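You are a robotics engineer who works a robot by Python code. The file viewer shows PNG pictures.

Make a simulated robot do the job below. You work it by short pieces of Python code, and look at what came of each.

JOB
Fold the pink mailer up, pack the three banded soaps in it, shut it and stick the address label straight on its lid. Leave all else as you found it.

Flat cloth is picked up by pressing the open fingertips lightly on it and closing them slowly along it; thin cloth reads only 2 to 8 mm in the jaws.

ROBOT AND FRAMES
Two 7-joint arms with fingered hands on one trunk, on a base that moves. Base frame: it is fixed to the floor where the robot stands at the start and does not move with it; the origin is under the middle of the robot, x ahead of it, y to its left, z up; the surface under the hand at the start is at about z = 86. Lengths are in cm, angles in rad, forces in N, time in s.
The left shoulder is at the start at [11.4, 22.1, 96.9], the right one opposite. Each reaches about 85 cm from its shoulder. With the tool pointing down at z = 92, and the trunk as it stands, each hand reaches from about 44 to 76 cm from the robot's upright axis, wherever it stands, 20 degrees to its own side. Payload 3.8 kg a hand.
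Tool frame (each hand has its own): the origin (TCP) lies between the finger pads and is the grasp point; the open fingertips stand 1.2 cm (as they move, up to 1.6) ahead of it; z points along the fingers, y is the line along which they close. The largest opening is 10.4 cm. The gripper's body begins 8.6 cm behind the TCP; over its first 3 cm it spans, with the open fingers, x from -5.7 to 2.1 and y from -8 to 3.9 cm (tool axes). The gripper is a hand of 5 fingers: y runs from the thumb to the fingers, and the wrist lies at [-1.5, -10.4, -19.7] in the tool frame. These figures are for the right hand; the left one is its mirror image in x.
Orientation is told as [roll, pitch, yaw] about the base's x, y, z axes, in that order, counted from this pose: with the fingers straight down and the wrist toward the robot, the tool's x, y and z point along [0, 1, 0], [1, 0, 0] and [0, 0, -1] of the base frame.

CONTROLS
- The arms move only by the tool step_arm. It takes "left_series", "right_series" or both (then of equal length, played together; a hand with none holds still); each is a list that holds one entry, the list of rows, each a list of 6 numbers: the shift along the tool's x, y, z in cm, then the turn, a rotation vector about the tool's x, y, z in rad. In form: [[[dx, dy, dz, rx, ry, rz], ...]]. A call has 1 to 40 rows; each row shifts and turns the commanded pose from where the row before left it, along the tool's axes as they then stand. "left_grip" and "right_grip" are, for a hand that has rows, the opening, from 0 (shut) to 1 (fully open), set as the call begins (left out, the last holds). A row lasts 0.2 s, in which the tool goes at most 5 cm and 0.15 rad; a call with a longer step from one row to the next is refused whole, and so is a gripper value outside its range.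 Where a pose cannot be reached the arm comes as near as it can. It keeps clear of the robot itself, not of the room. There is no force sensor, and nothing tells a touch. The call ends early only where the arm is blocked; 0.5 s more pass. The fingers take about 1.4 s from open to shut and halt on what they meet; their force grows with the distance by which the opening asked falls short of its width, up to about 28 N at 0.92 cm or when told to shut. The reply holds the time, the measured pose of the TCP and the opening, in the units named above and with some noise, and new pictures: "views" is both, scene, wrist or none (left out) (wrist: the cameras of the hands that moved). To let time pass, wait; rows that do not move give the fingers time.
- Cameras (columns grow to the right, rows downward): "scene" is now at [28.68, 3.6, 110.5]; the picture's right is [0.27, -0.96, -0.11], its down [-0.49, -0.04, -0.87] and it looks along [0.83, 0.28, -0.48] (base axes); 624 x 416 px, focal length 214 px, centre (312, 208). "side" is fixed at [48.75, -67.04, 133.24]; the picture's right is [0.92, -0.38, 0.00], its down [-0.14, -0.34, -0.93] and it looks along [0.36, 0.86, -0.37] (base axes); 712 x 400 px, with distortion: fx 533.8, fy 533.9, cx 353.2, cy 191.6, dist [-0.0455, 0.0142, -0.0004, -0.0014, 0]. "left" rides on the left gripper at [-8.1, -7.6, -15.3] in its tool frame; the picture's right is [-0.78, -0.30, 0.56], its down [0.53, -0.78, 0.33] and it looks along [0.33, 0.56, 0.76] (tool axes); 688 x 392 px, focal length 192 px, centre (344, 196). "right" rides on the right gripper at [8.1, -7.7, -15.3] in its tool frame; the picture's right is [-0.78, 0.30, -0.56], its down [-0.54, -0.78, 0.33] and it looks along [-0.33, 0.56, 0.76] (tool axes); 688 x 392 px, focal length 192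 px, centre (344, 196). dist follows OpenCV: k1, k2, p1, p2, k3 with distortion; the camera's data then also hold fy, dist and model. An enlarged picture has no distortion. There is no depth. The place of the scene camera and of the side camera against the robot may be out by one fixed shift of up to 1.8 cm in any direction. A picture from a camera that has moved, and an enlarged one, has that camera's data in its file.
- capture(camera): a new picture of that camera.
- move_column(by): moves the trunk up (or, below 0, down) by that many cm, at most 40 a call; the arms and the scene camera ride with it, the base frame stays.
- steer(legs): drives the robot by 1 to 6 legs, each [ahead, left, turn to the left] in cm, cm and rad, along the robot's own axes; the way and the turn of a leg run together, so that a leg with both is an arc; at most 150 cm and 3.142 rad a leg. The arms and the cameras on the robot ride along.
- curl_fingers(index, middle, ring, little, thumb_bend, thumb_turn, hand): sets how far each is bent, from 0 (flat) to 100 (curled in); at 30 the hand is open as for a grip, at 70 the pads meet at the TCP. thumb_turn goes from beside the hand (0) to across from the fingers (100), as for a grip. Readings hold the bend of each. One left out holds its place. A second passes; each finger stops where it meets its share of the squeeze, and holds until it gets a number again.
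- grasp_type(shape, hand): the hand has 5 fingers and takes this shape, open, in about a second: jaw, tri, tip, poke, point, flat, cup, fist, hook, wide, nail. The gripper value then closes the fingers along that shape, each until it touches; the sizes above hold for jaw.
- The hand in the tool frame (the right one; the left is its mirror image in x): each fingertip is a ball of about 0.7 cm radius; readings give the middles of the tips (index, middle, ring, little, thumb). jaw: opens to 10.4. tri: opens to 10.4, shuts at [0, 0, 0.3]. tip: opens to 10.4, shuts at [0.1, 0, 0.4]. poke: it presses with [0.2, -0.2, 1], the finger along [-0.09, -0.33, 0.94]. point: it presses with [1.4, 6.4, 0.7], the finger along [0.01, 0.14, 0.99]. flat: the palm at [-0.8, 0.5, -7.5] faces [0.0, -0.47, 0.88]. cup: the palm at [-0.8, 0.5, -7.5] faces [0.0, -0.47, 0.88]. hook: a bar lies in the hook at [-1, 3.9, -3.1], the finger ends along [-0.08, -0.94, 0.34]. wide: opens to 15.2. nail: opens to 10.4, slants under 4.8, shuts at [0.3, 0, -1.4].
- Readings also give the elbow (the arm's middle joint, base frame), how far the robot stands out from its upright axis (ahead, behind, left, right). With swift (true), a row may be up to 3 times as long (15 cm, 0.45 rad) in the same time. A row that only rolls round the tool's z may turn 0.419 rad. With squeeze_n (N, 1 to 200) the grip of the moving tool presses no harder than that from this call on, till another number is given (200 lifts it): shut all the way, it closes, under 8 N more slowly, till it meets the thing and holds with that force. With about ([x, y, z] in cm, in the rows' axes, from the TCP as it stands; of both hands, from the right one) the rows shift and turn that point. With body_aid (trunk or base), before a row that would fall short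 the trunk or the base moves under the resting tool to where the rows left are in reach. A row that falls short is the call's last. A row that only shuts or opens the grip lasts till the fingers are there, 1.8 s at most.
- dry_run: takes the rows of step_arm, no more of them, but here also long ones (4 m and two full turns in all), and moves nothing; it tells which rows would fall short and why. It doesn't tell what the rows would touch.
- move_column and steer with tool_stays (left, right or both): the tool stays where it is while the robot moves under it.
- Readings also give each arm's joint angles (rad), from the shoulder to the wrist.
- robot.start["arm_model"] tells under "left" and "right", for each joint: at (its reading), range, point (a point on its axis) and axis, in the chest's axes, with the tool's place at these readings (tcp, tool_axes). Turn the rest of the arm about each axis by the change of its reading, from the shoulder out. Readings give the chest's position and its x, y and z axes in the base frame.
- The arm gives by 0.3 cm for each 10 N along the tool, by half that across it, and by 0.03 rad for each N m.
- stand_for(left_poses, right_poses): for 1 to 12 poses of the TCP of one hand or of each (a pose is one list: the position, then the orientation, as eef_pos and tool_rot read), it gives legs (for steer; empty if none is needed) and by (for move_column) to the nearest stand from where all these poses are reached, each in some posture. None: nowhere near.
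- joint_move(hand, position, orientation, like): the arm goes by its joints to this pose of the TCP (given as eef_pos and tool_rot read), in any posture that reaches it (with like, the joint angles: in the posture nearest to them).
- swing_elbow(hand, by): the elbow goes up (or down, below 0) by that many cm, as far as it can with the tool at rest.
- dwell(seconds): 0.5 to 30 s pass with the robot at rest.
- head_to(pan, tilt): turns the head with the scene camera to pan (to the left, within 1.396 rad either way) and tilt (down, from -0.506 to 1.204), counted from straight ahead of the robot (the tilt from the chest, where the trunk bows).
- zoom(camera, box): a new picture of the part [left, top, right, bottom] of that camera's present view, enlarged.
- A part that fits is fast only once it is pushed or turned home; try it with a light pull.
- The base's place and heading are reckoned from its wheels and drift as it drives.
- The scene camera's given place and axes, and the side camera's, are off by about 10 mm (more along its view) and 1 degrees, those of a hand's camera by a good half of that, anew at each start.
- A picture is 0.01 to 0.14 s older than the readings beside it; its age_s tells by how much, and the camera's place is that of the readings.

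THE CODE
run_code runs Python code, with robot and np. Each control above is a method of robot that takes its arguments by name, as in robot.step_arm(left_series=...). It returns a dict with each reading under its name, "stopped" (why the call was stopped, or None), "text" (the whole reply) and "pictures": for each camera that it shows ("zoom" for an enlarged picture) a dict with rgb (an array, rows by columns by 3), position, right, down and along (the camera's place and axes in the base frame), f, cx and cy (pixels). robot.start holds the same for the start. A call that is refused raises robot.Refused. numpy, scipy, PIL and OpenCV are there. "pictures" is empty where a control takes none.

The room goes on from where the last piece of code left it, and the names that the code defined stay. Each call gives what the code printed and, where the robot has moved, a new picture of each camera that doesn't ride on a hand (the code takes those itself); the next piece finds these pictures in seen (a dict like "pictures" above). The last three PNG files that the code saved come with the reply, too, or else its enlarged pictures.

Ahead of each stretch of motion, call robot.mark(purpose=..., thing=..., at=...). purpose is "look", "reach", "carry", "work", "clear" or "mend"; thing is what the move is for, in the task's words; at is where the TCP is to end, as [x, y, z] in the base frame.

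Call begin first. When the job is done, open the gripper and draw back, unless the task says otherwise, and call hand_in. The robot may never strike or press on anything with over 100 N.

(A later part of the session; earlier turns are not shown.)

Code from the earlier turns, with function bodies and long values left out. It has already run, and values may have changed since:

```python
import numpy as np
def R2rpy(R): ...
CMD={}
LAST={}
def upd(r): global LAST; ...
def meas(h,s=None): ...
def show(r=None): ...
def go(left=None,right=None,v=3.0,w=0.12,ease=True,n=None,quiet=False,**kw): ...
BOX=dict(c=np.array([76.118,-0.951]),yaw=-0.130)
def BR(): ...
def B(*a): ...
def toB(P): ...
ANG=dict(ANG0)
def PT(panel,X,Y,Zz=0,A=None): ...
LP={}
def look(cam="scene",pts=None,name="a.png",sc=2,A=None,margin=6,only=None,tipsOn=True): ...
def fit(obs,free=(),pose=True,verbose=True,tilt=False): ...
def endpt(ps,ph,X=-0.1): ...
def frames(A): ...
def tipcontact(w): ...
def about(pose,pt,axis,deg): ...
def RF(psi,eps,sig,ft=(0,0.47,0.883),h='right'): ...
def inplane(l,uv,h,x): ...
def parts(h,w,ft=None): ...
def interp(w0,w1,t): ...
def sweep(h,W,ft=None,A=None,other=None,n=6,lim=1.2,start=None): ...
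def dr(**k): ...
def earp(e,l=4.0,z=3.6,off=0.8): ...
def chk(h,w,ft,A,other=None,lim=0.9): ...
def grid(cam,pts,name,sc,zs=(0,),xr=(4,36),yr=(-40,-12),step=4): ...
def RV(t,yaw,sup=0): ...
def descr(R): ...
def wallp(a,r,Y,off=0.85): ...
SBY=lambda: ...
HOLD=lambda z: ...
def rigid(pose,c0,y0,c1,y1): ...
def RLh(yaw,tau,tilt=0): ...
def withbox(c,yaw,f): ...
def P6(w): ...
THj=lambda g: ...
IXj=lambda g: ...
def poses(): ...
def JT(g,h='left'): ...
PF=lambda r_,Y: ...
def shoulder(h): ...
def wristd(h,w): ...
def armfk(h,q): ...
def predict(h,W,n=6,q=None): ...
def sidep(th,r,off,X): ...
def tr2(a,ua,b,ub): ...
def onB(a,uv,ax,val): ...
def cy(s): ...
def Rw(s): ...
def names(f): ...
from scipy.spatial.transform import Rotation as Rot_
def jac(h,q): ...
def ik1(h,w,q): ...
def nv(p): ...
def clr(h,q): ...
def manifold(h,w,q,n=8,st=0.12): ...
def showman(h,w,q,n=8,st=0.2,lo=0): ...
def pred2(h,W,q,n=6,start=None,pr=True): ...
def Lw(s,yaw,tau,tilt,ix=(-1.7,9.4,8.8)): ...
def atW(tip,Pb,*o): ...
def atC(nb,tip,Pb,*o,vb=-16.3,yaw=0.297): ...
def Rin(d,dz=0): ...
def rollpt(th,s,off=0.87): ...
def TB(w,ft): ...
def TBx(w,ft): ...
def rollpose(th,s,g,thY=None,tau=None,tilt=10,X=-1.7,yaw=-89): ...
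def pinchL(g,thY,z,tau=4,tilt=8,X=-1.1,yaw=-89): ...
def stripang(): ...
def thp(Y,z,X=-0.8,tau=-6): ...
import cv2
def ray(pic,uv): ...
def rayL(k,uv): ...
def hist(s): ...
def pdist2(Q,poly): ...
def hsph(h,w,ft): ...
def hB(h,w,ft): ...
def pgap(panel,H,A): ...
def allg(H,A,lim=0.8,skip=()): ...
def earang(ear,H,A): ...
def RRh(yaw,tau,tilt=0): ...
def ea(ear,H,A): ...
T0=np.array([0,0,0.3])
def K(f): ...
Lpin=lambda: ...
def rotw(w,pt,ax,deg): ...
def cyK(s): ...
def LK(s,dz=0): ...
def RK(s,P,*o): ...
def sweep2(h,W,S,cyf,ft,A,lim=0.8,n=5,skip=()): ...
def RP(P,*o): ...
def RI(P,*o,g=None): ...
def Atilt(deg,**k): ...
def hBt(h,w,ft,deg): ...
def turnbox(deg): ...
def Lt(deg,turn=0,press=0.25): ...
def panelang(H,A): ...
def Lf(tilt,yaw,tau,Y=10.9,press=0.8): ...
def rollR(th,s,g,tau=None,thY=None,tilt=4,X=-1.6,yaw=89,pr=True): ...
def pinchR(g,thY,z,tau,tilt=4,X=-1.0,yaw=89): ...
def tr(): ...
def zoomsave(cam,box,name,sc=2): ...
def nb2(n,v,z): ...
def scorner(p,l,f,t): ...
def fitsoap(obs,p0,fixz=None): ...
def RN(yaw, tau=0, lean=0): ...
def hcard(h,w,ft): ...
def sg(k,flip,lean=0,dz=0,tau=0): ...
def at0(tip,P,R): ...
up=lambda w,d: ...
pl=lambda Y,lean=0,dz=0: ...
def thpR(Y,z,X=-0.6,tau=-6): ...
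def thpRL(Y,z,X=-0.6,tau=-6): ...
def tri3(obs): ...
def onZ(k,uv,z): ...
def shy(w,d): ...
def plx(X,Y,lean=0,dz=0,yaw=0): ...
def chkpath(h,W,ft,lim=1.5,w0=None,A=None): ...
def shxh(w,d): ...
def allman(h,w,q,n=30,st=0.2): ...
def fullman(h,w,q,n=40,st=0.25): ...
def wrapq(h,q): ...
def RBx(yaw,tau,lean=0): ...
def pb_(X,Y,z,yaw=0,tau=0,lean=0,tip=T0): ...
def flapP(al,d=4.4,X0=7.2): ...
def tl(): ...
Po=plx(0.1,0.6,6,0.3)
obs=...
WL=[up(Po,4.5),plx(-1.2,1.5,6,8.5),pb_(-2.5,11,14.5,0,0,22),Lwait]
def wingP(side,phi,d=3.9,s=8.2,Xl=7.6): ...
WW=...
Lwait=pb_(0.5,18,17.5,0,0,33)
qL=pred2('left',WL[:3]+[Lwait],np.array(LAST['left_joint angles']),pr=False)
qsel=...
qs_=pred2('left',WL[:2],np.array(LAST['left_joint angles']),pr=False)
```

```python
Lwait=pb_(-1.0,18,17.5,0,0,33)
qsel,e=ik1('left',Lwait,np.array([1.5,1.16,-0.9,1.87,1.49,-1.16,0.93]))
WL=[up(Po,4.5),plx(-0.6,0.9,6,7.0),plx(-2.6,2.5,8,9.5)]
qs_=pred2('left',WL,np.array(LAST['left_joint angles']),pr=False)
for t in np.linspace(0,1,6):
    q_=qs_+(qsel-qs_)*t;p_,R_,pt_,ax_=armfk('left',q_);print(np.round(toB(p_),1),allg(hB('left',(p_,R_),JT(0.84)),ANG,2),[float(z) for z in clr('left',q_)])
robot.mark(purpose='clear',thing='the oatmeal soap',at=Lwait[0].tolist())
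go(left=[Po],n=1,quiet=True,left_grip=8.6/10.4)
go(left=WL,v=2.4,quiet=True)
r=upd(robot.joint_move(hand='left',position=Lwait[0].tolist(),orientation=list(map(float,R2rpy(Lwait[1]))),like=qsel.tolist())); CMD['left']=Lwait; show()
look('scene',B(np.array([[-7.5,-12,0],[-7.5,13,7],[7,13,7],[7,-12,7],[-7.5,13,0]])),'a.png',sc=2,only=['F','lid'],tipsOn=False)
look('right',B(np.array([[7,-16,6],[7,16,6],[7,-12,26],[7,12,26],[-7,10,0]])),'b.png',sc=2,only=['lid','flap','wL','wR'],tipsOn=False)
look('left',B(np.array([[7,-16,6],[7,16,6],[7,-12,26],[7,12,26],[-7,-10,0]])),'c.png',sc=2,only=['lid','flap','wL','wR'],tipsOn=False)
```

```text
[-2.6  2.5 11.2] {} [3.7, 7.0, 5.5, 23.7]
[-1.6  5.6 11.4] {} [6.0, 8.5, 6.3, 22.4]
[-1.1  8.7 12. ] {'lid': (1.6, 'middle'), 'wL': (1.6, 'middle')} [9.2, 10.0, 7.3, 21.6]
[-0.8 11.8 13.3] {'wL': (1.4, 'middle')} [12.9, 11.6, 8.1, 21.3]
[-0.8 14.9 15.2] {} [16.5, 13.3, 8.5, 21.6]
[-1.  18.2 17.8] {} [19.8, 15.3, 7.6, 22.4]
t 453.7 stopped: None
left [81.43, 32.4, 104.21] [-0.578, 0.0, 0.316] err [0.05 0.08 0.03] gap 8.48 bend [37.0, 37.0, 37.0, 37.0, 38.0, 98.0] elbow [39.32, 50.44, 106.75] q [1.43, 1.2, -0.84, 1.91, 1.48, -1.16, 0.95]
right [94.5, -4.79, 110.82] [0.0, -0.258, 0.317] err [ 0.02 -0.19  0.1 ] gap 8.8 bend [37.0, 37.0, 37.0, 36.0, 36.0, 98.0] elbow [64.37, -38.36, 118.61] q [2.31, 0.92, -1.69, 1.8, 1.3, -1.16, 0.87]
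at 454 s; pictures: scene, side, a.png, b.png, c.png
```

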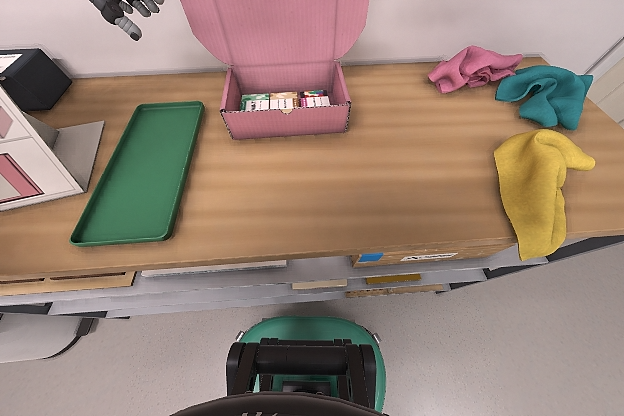

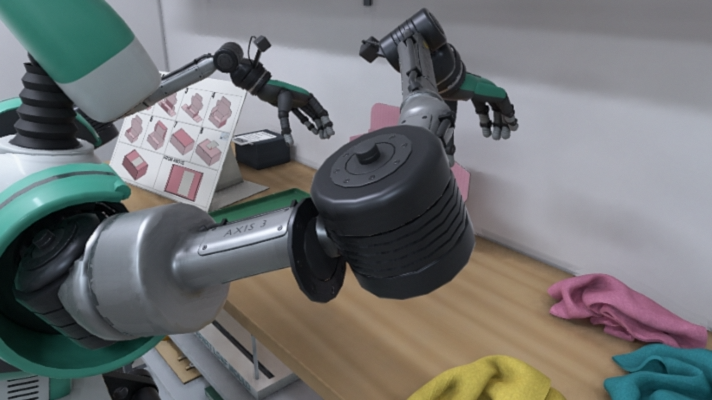

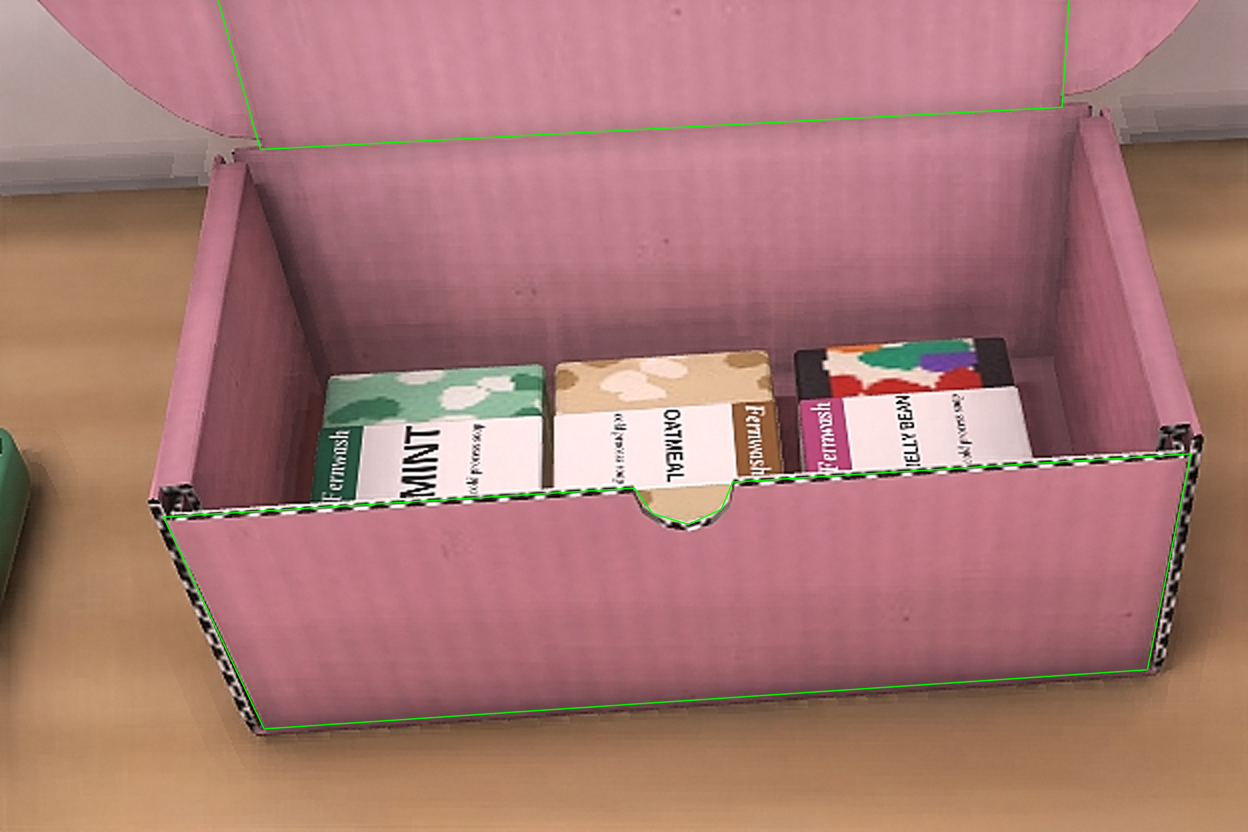

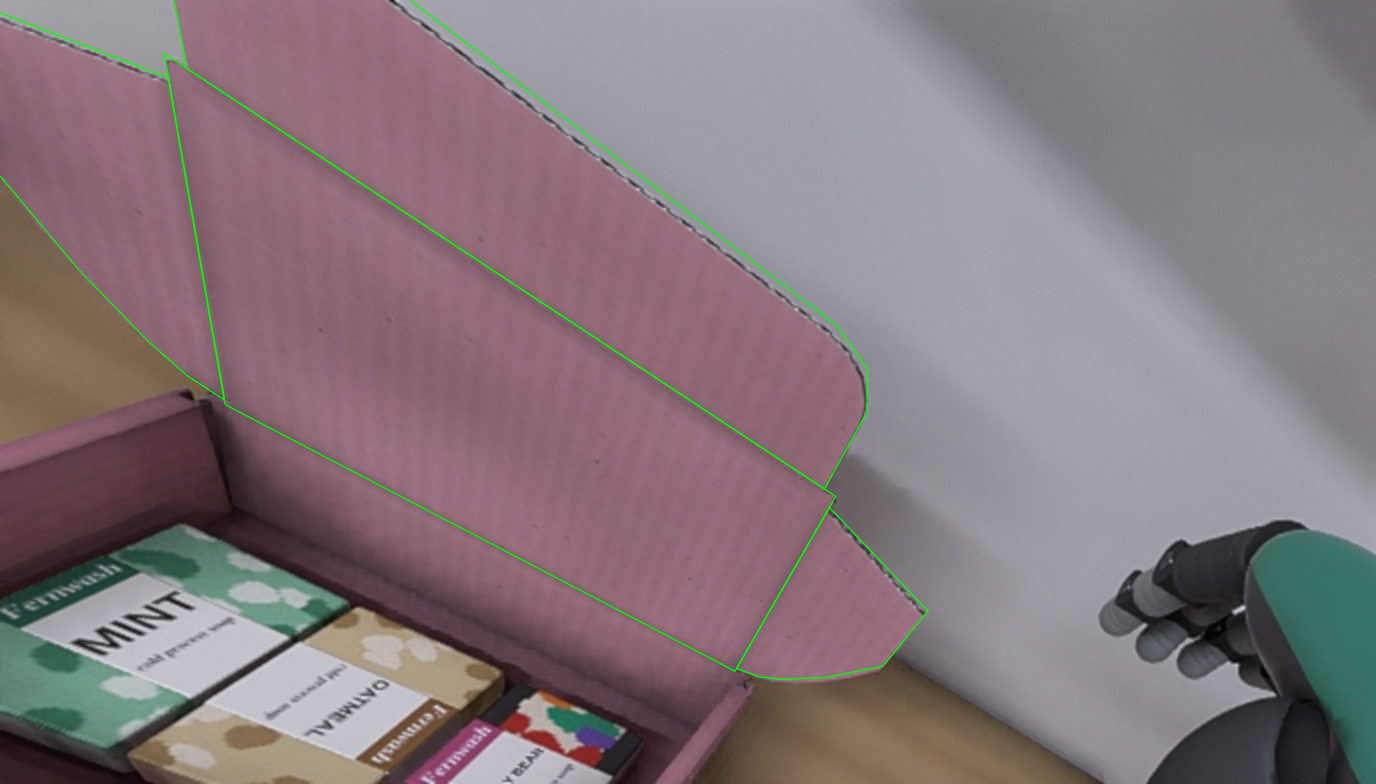

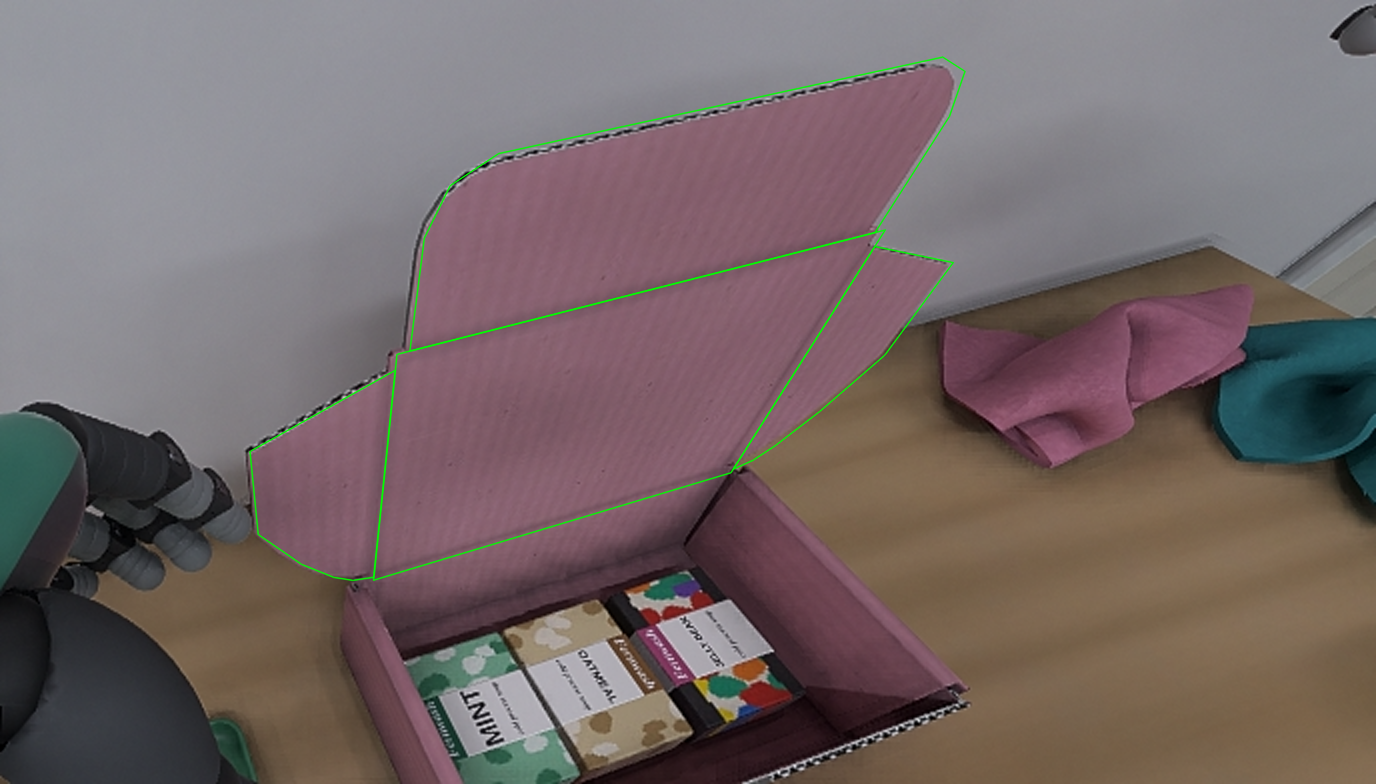

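```python
pc_=np.array([nb2(71,22,86),nb2(74,58,86),nb2(86,58,113),nb2(83,24,113)])
look('side',pc_,'a.png',sc=2,only=[],tipsOn=False)
look('side',np.array([nb2(76,24,86),nb2(106,36,86),nb2(106,54,96),nb2(88,50,96)]),'b.png',sc=2,only=[],tipsOn=False)
look('side',np.array([nb2(71,24,86),nb2(73,42,86),nb2(78,42,98),nb2(77,24,98)]),'c.png',sc=2,only=[],tipsOn=False)
```

```text
at 454 s; pictures: a.png, b.png, c.png
```

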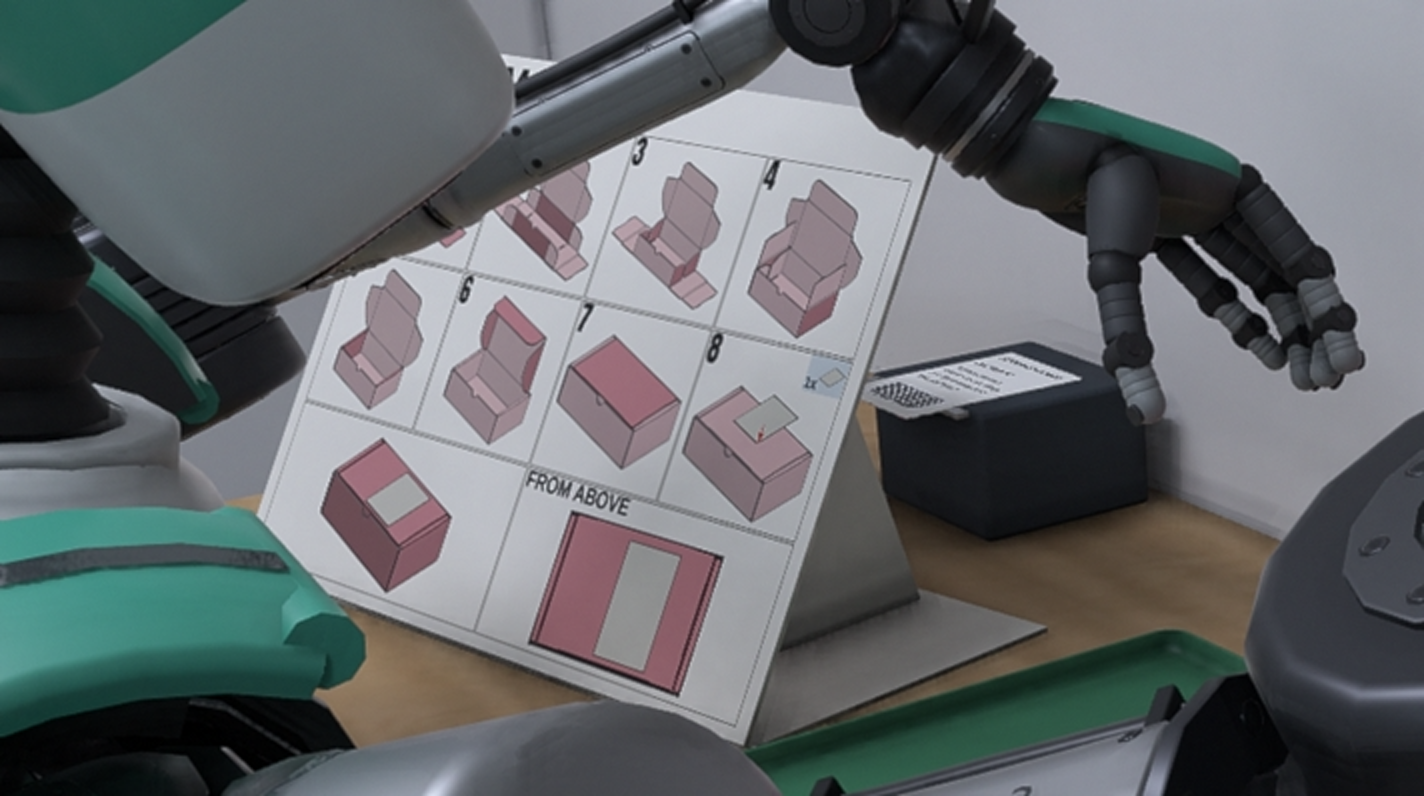

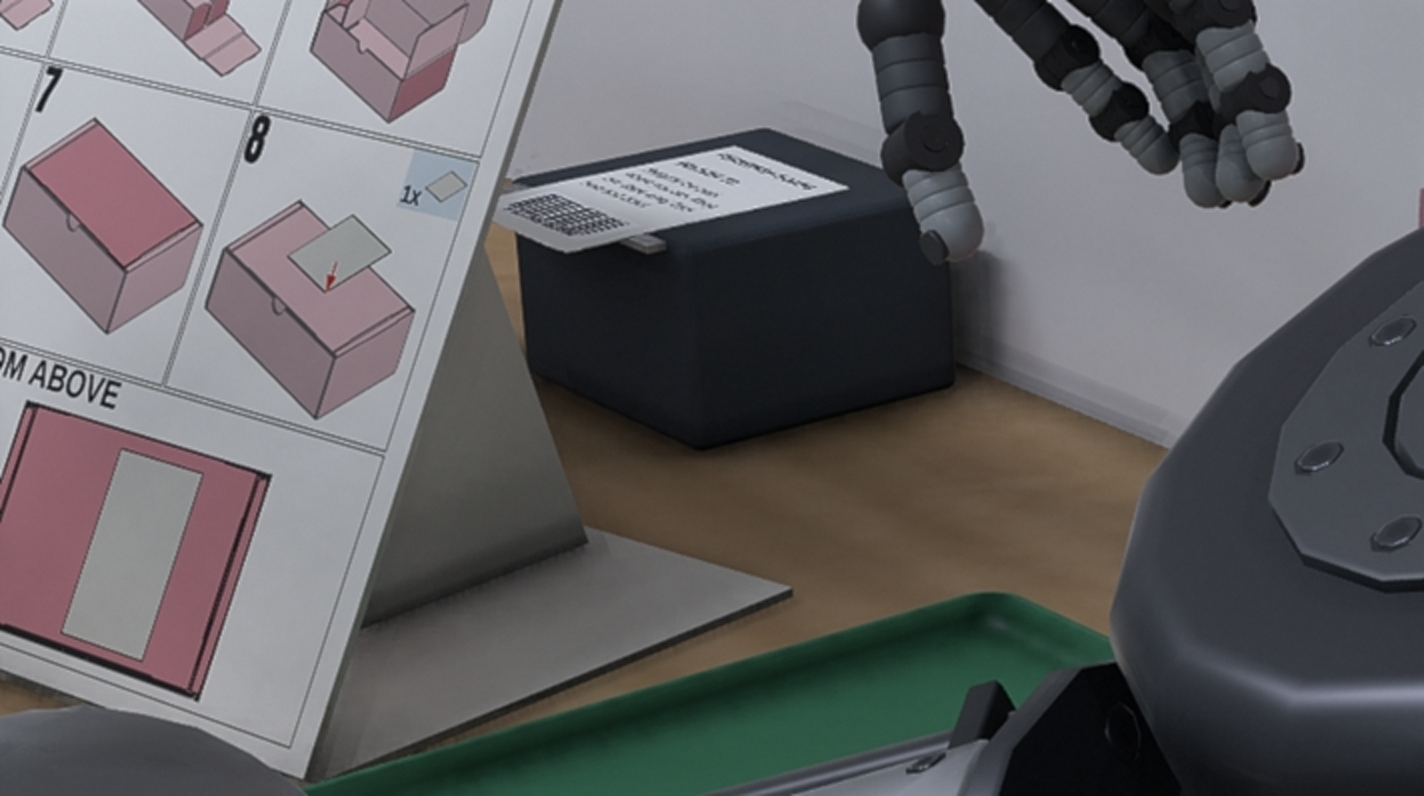

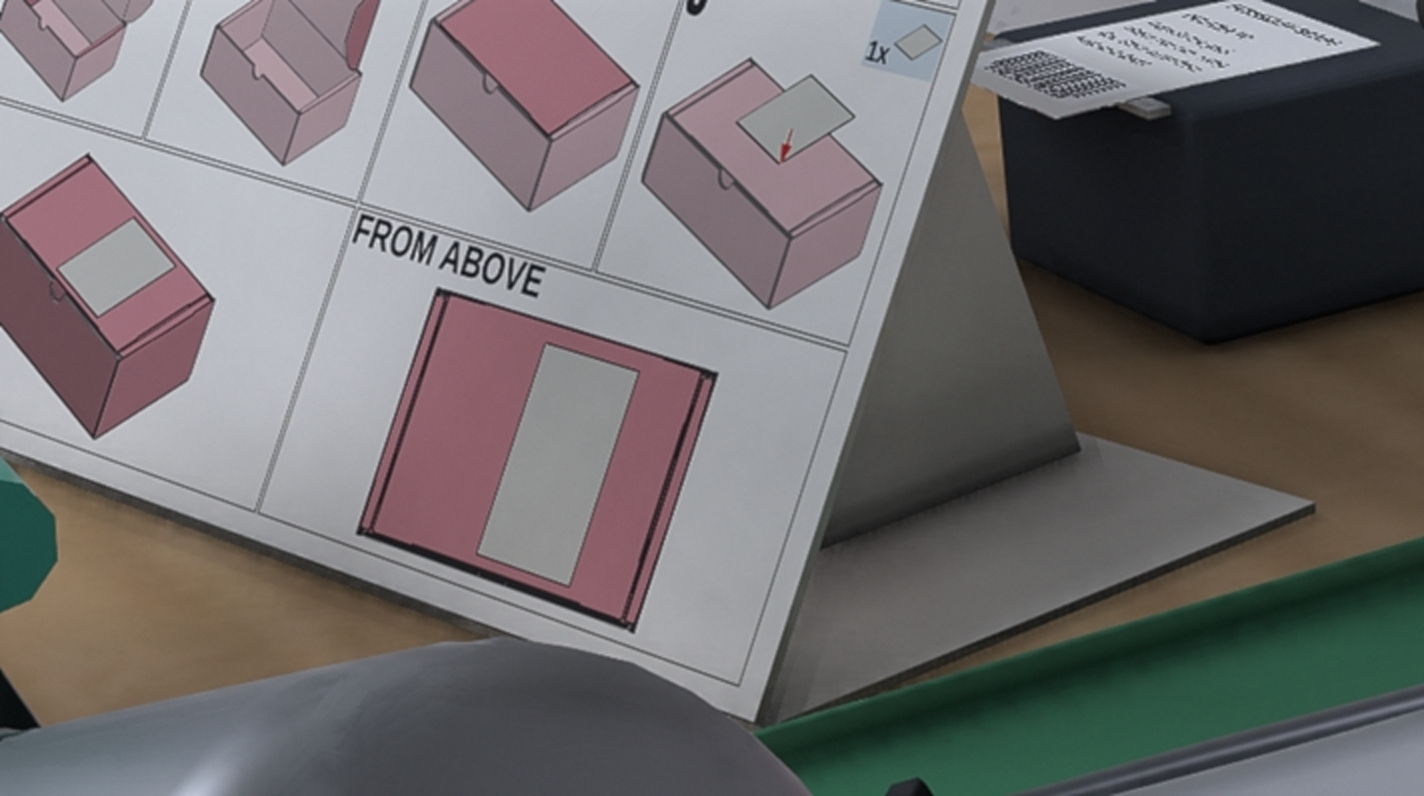

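```python
Hm=cv2.getPerspectiveTransform(np.float32([(437,289),(717,374),(634,631),(359,533)]),np.float32([(11.48,6.8),(-11.48,6.8),(-11.48,-6.8),(11.48,-6.8)]))
lab=cv2.perspectiveTransform(np.float32([[(546,343),(639,371),(570,585),(478,553)]]),Hm)[0];print(lab.round(2),lab.mean(0))
f0=onZ('c',(757,720),86.3);f1=onZ('a',(330,598),86.3);print(nv(f0),nv(f1))
top_=nb2(82.7,26.4,112);n_c=np.cross(f1-f0,top_-f0);n_c/=np.linalg.norm(n_c)
def onCard(k,uv):
    p_,d_=rayL(k,uv);return p_+d_*((f0-p_)@n_c)/(d_@n_c)
for uv in [(259,512),(333,285),(505,55),(935,155),(745,92)]: print(uv,nv(onCard('a',uv)).round(1))
for uv in [(1314,506),(1080,434),(1080,448),(822,546)]: print('base',uv,nv(onZ('c',uv,86.5)).round(1))
for uv in [(702,448),(955,382),(528,370)]: print('disp',uv,nv(onZ('b',uv,86.15)).round(1))
for uv in [(736,146),(849,187),(567,252),(665,245),(648,252),(762,128),(520,178),(690,252)]: print('top',uv,nv(onZ('b',uv,93.85)).round(1))
LP['s']=LP['b']
```

```text
[[ 1.74  5.76]
 [-5.81  5.79]
 [-5.81 -5.68]
 [ 1.79 -5.7 ]] [-2.021  0.043]
[71.347 23.863 86.3  ] [63.77  56.092 86.3  ]
(259, 512) [63.2 64.2 89.2]
(333, 285) [ 68.8  63.5 100.9]
(505, 55) [ 76.6  54.9 113.2]
(935, 155) [ 83.3  23.4 111.7]
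(745, 92) [ 80.8  36.6 113.1]
base (1314, 506) [89.3 26.7 86.5]
base (1080, 434) [87.4 36.  86.5]
base (1080, 448) [86.8 35.  86.5]
base (822, 546) [77.8 33.  86.5]
disp (702, 448) [94.9 41.3 86.2]
disp (955, 382) [105.6  41.4  86.2]
disp (528, 370) [94.7 53.1 86.2]
top (736, 146) [102.2  49.9  93.8]
top (849, 187) [102.3  42.5  93.8]
top (567, 252) [90.8 42.1 93.8]
top (665, 245) [93.7 40.6 93.8]
top (648, 252) [92.8 40.2 93.8]
top (762, 128) [104.3  51.5  93.8]
top (520, 178) [94.2 51.4 93.8]
top (690, 252) [93.9 39.3 93.8]
at 454 s; pictures: none, as the robot has not moved
```

```python
HX=6.86
def flapP(al,d=4.3,X0=7.2):
    s=(X0-HX+d*np.sin(np.radians(al)))/12.9;be=np.arcsin(s)
    return X0,6.48+12.9*np.cos(be)+d*np.cos(np.radians(al)),np.degrees(be)
Pf=pb_(8.3,-1,23.6,0,14)
W=[pb_(4,-12,28,0,14),pb_(7.6,-2.5,28,0,14),pb_(7.8,-1,26,0,14),Pf]
chkpath('right',W,JT(0.42,'right'),1.5)
q=pred2('right',W,np.array(LAST['right_joint angles']))
robot.mark(purpose='reach',thing='front flap of the pink mailer',at=Pf[0].tolist())
go(right=W,v=2.2,quiet=True,right_grip=4.0/15.2,squeeze_n=200); tr()
pF=B(np.array([[12,-8,16],[12,8,16],[2,-8,30],[2,8,30]]))
look('left',pF,'a.png',sc=2,only=['flap'],tipsOn=True)
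look('side',pF,'b.png',sc=2,only=['flap'],tipsOn=True)
```

```text
{}
{}
{}
{}
0 el [ 55.5 -48.  122.4] wr [ 77.8 -25.4 131.3] [ 2.33  0.57 -1.66  1.5   1.34 -1.22  0.91] clr [9. 9. 9. 9.] 
1 el [ 59.3 -39.  123.1] wr [ 81.2 -15.8 131.3] [ 2.29  0.23 -1.66  1.19  1.33 -1.21  0.94] clr [9. 9. 9. 9.] 
2 el [ 59.8 -38.2 122.5] wr [ 81.4 -14.3 129.3] [ 2.27  0.21 -1.68  1.2   1.31 -1.19  0.98] clr [9. 9. 9. 9.] 
3 el [ 60.2 -38.5 121.6] wr [ 81.9 -14.3 126.9] [ 2.24  0.21 -1.7   1.22  1.27 -1.16  1.02] clr [9. 9. 9. 9.] 
[[10.99, -0.53, 23.91], [11.1, -2.19, 24.04], [11.02, -3.81, 24.41], [10.85, -5.32, 25.64], [5.66, -1.12, 22.72]] 4.09
at 457 s; pictures: scene, side, a.png, b.png
```

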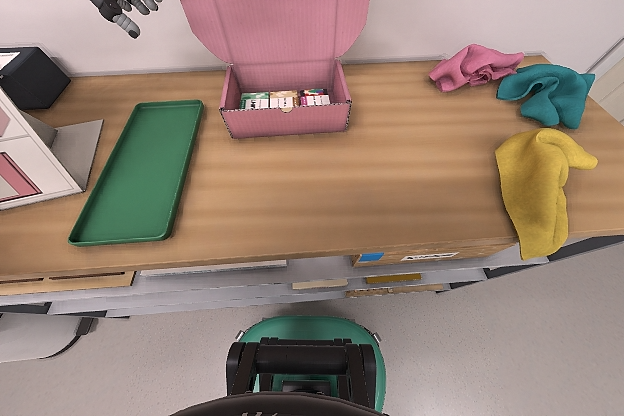

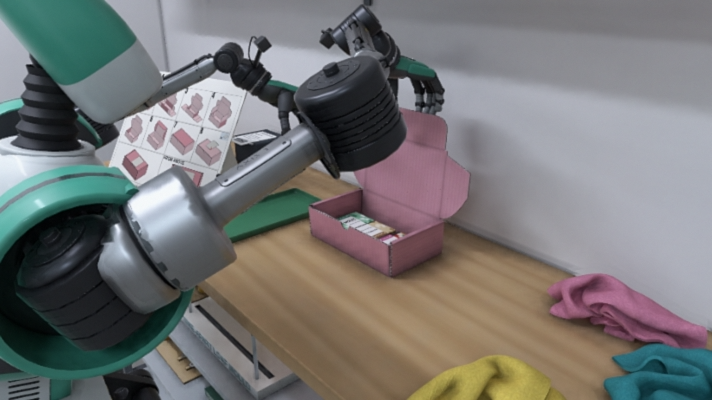

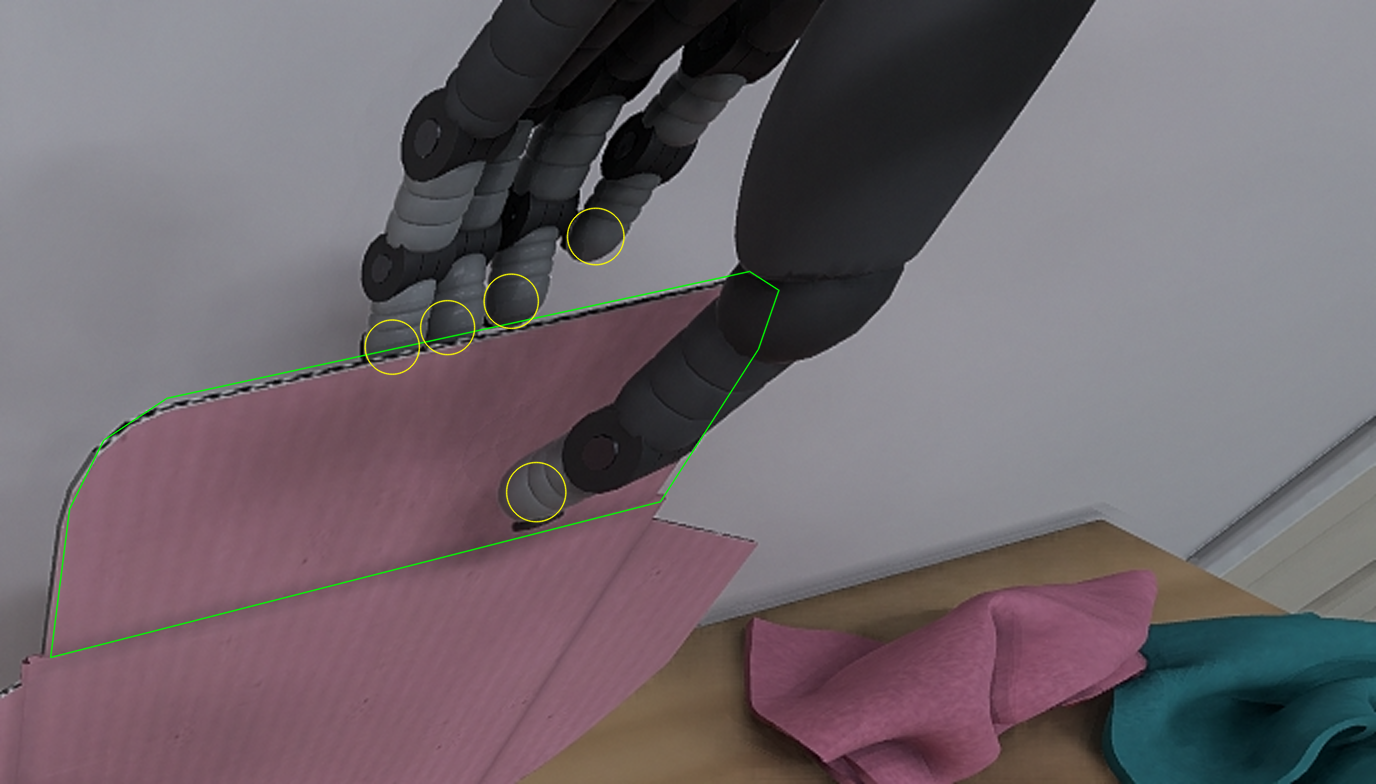

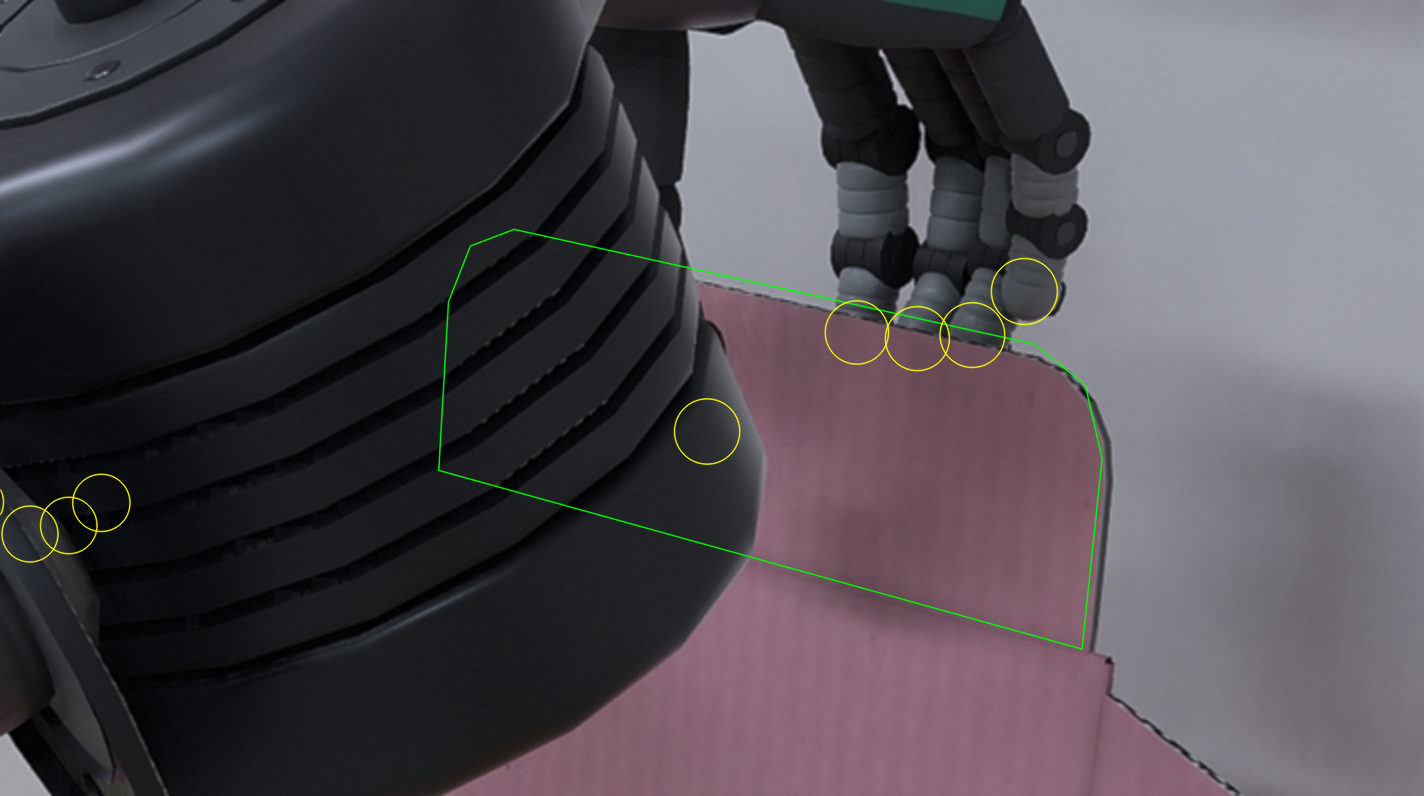

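```python
def fpose(al,ta,X0,d=4.25): 
    X_,z_,be=flapP(al,d,X0);return pb_(X_,-1,z_,0,ta)
robot.mark(purpose='work',thing='front flap of the pink mailer: crease it',at=fpose(115,72,7.0)[0].tolist())
go(right=[Pf],n=1,quiet=True,right_grip=0.0); tr()
W=[fpose(8,27,8.1),fpose(22,40,7.8),fpose(45,55,7.4)]
go(right=W,v=1.0,w=0.1,quiet=True); tr(); print(np.round(toB(meas('right')[0])-toB(CMD['right'][0]),2))
X_,z_,be=flapP(45,4.25,7.4);A1={**ANG,'lid':-(be-2.1),'flap':45+be}
pF=B(np.array([[12,-16,6],[12,16,6],[2,-12,24],[2,12,24],[-7,-12,0]]))
look('left',pF,'a.png',sc=2,A=A1,only=['flap','lid','F'],tipsOn=True)
look('side',pF,'b.png',sc=2,A=A1,only=['flap','lid','F'],tipsOn=True)
```

```text
[[8.68, -0.82, 23.43], [8.6, -2.45, 23.53], [8.46, -4.07, 23.71], [8.49, -5.5, 25.12], [7.51, -1.21, 23.25]] 0.0
[[7.52, -0.45, 22.92], [7.38, -2.39, 22.85], [7.04, -3.79, 22.96], [6.2, -5.32, 23.98], [6.62, -0.98, 22.1]] 0.0
[-0.26 -0.07  0.65]
at 461 s; pictures: scene, side, a.png, b.png
```

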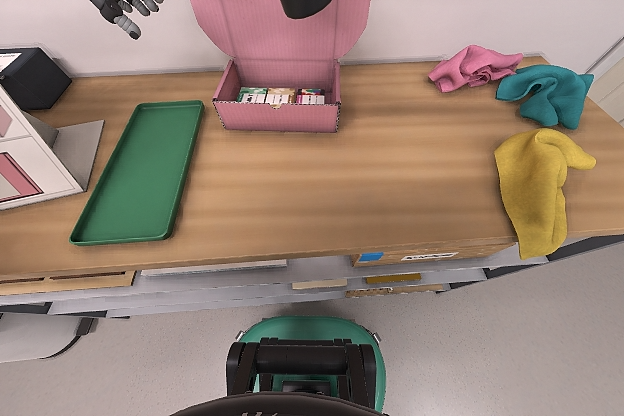

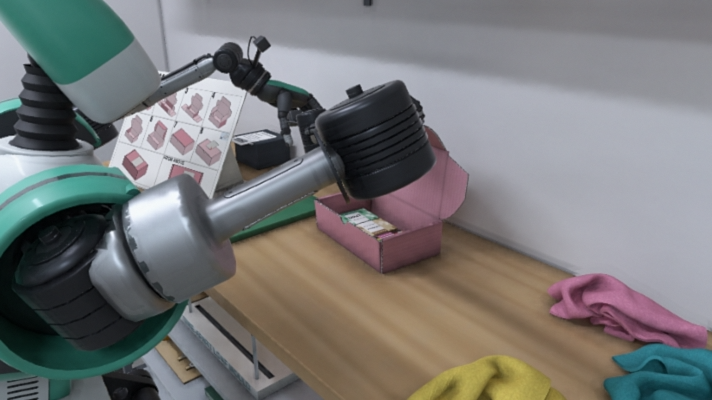

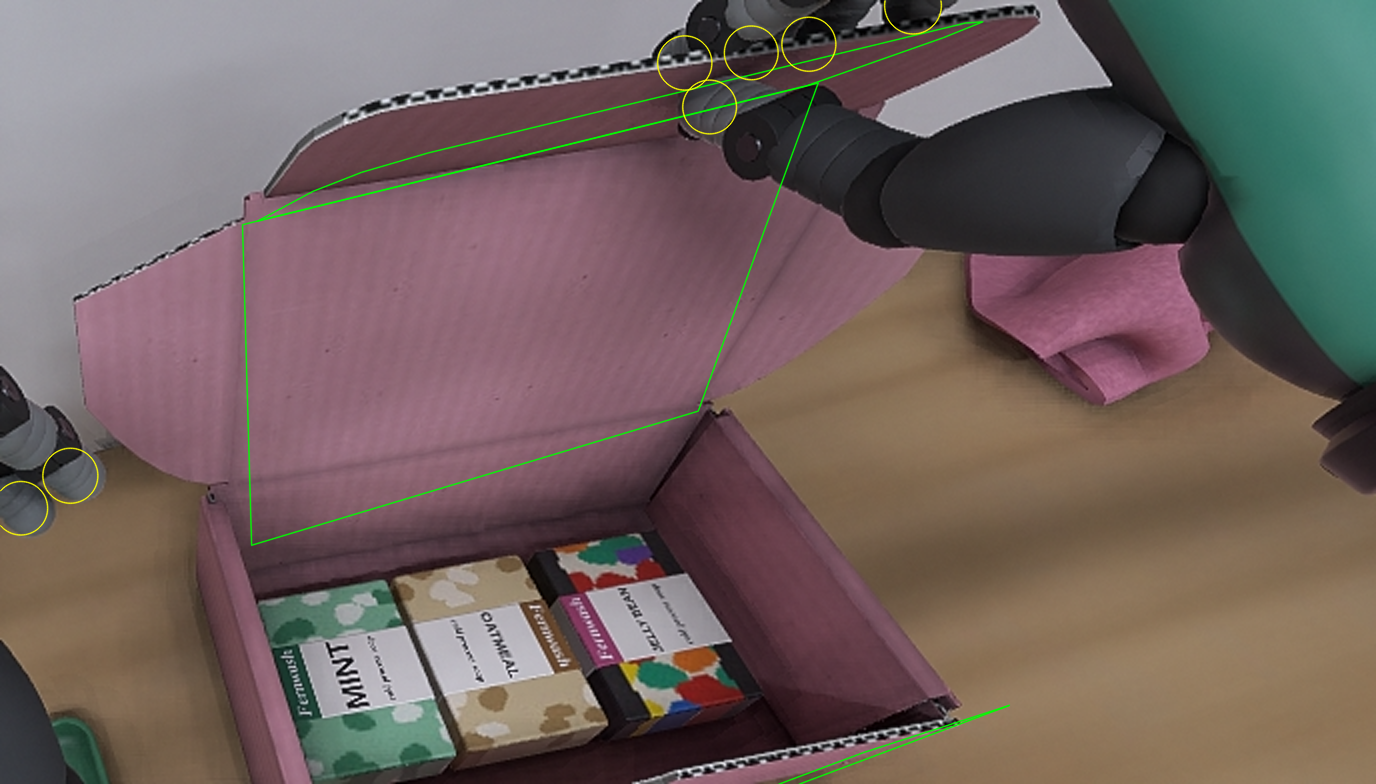

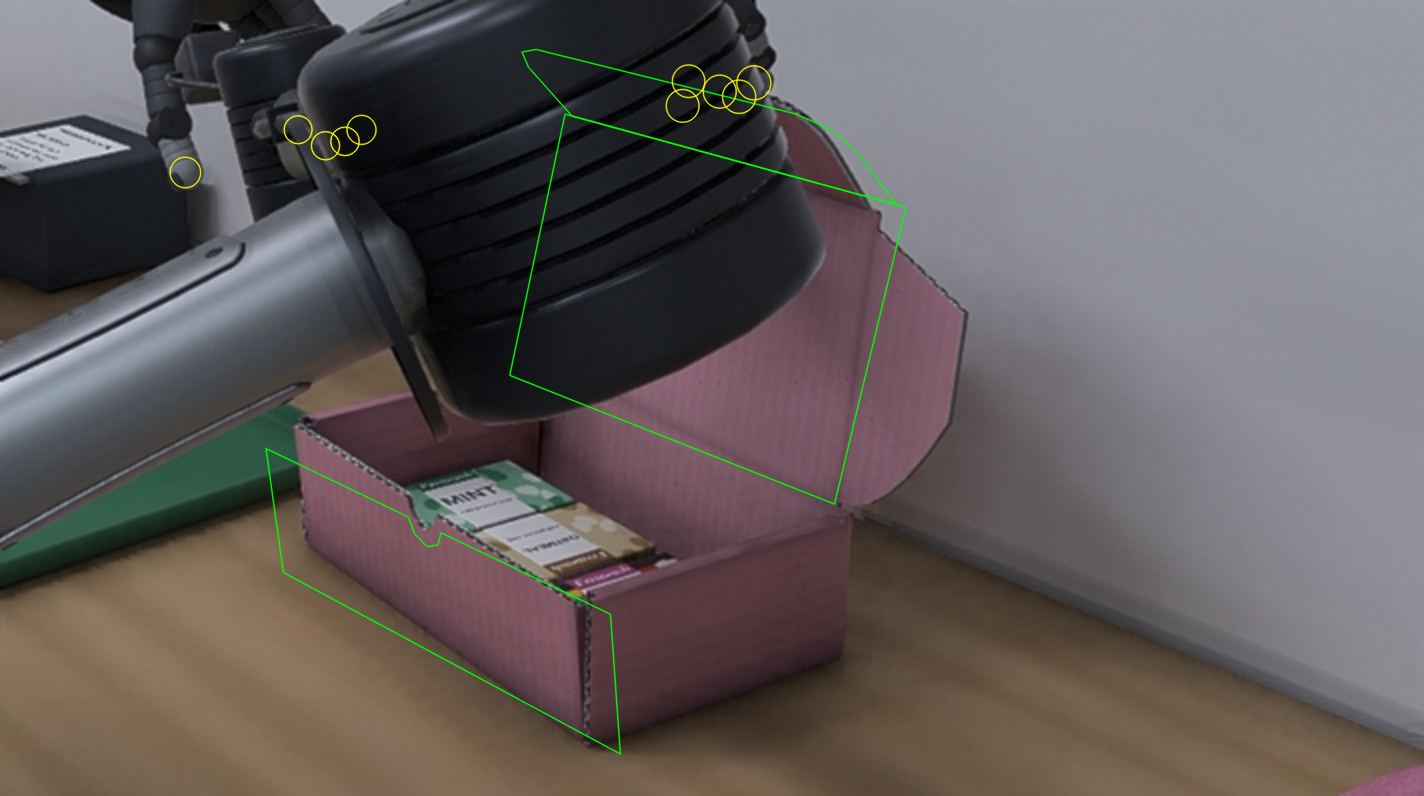

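```python
look('scene',B(np.array([[-7.5,-12,0],[-7.5,15,7],[10,15,9],[7,-12,9],[-7.5,13,0]])),'c.png',sc=2,only=[],tipsOn=False)
```

```text
at 461 s; pictures: c.png
```

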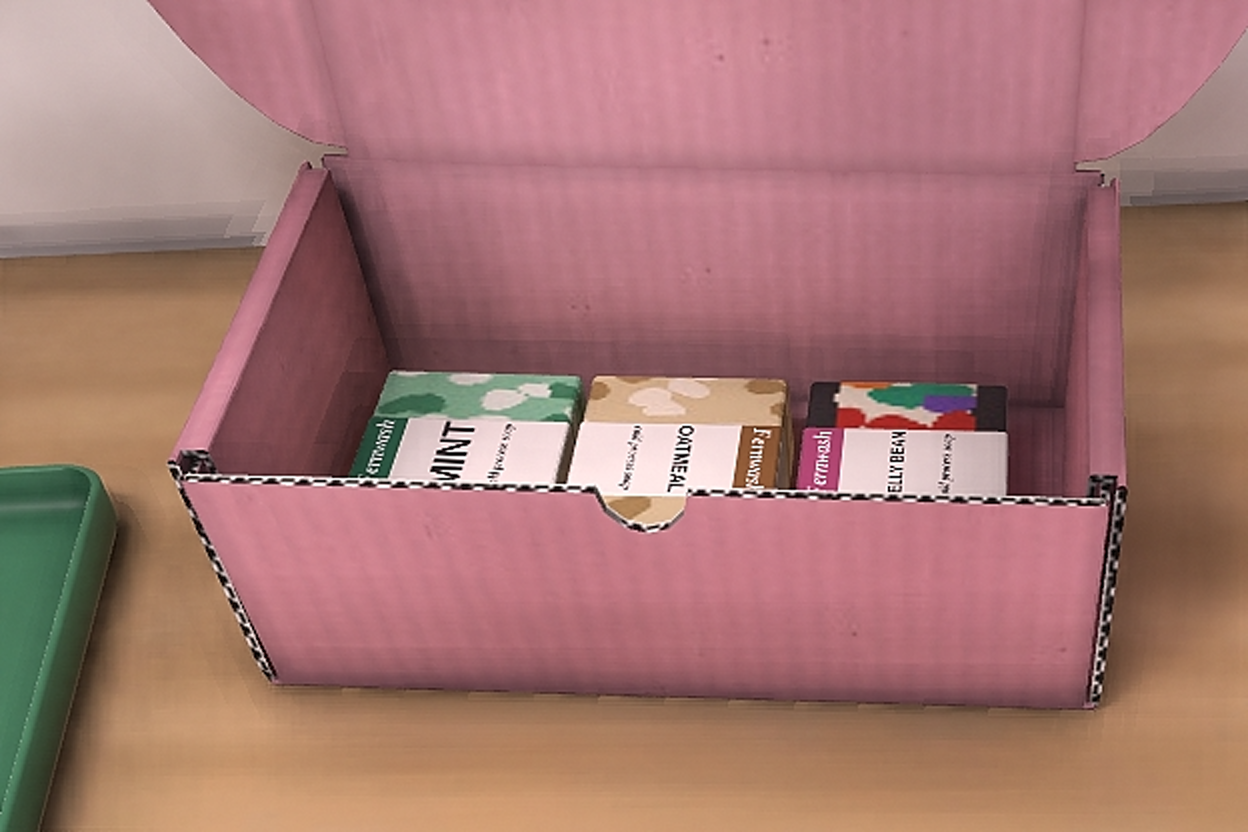

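```python
BOX0=dict(BOX)
obs=[('c',(274,683),'oL',-6.8,11.33),('c',(1097,708),'oR',-6.8,-11.33),('c',(171,464),'oL',-6.8,17.8),('c',(1122,490),'oR',-6.8,-17.8),
('c',(184,479),'F',-13.1,11.0),('c',(1105,502),'F',-13.1,-11.0),('c',(646,528),'F',-12.05,0),('c',(1115,182),'oR',6.8,-17.8),('c',(307,165),'oL',6.8,17.8),
('a',(246,196),'lid',26,10.2),('a',(885,103),'lid',26,-10.2),('a',(75,299),'wL',23.4,15.75),('a',(85,404),'wL',18.8,15.75),('a',(380,104),'flap',31.8,7.7),('a',(1030,11),'flap',31.6,-8.6),
('a',(955,716),'F',-13.1,-11),('b',(879,211),'lid',26,-10.2),('b',(967,313),'wR',23.4,-15.75),('b',(588,742),'oR',-6.8,-11.33),('b',(843,657),'oR',6.8,-11.33)]
ANG['lid']=-10;ANG['flap']=50
fit(obs,free=('lid','flap','Bk'))
print(nv(np.r_[BOX['c'],0]),np.degrees(BOX['yaw']-BOX0['yaw']));tr()
print(np.round(PT('lid',13.1,0),2),np.round(PT('lid',26,0),2),np.round(PT('flap',31.8,0),2), np.round(toB(meas('right')[0]+meas('right')[1]@T0),2),np.round(toB(CMD['right'][0]+CMD['right'][1]@T0),2))
print(np.degrees(Rot_.from_matrix(CMD['right'][1].T@meas('right')[1]).as_rotvec()).round(1))
```

```text
BOX [89.03 16.65] 0.1771 {'lid': -10.2, 'flap': 47.2, 'Bk': 90.9} res [0.21 0.06 0.12 0.12 0.19 0.15 0.11 0.18 0.22 0.08 0.24 0.14 0.21 0.56 0.09 0.4  0.06 0.17 0.11 0.3 ]
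[ 89.933 -10.823   0.   ] -8.033224126895846
[[6.26, -0.47, 22.92], [6.4, -2.41, 22.85], [6.26, -3.84, 22.96], [5.64, -5.48, 23.98], [5.45, -1.12, 22.1]] 0.0
[6.52 0.   6.48] [ 8.6   0.   19.21] [ 5.03  0.   23.79] [ 5.99 -1.14 22.54] [ 6.23 -1.03 21.89]
[-0.5  0.2 -0.5]
at 461 s; pictures: none, as the robot has not moved
```

```python
HX=6.52
def fpose(al,ta,X0,d=4.25):
    X_,z_,be=flapP(al,d,X0);return at0(T0,B(np.array([X_,-1.05,z_])),RN(np.degrees(BOX0['yaw']-0.3047),ta,0))
def load(h='right'):
    e=(meas(h)[0]-CMD[h][0])@CMD[h][1];F=e/np.array([0.015,0.015,0.03]);return np.round(e,2),np.round((CMD[h][1]@F)@BR(),0)
print(load())
go(right=[fpose(58,60,6.4),fpose(75,66,6.5)],v=0.8,w=0.08,quiet=True); tr(); print(load())
X_,z_,be=flapP(70,4.25,6.5);A1={**ANG,'lid':-(be+0.9),'flap':70+be}
pF=B(np.array([[12,-16,6],[12,16,6],[2,-12,24],[2,12,24],[-7,-12,0]]))
look('left',pF,'a.png',sc=2,A=A1,only=['flap','lid','F'],tipsOn=True)
look('side',pF,'b.png',sc=2,A=A1,only=['flap','lid','F'],tipsOn=False)
```

```text
(array([-0.07,  0.39, -0.58]), array([-0., -5., 32.]))
[[6.64, -0.37, 20.83], [6.8, -2.27, 20.79], [6.63, -3.7, 20.82], [5.76, -5.28, 21.56], [6.03, -1.07, 19.78]] 0.0
(array([ 0.08,  0.55, -0.28]), array([ 6.,  6., 38.]))
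at 463 s; pictures: scene, side, a.png, b.png
```

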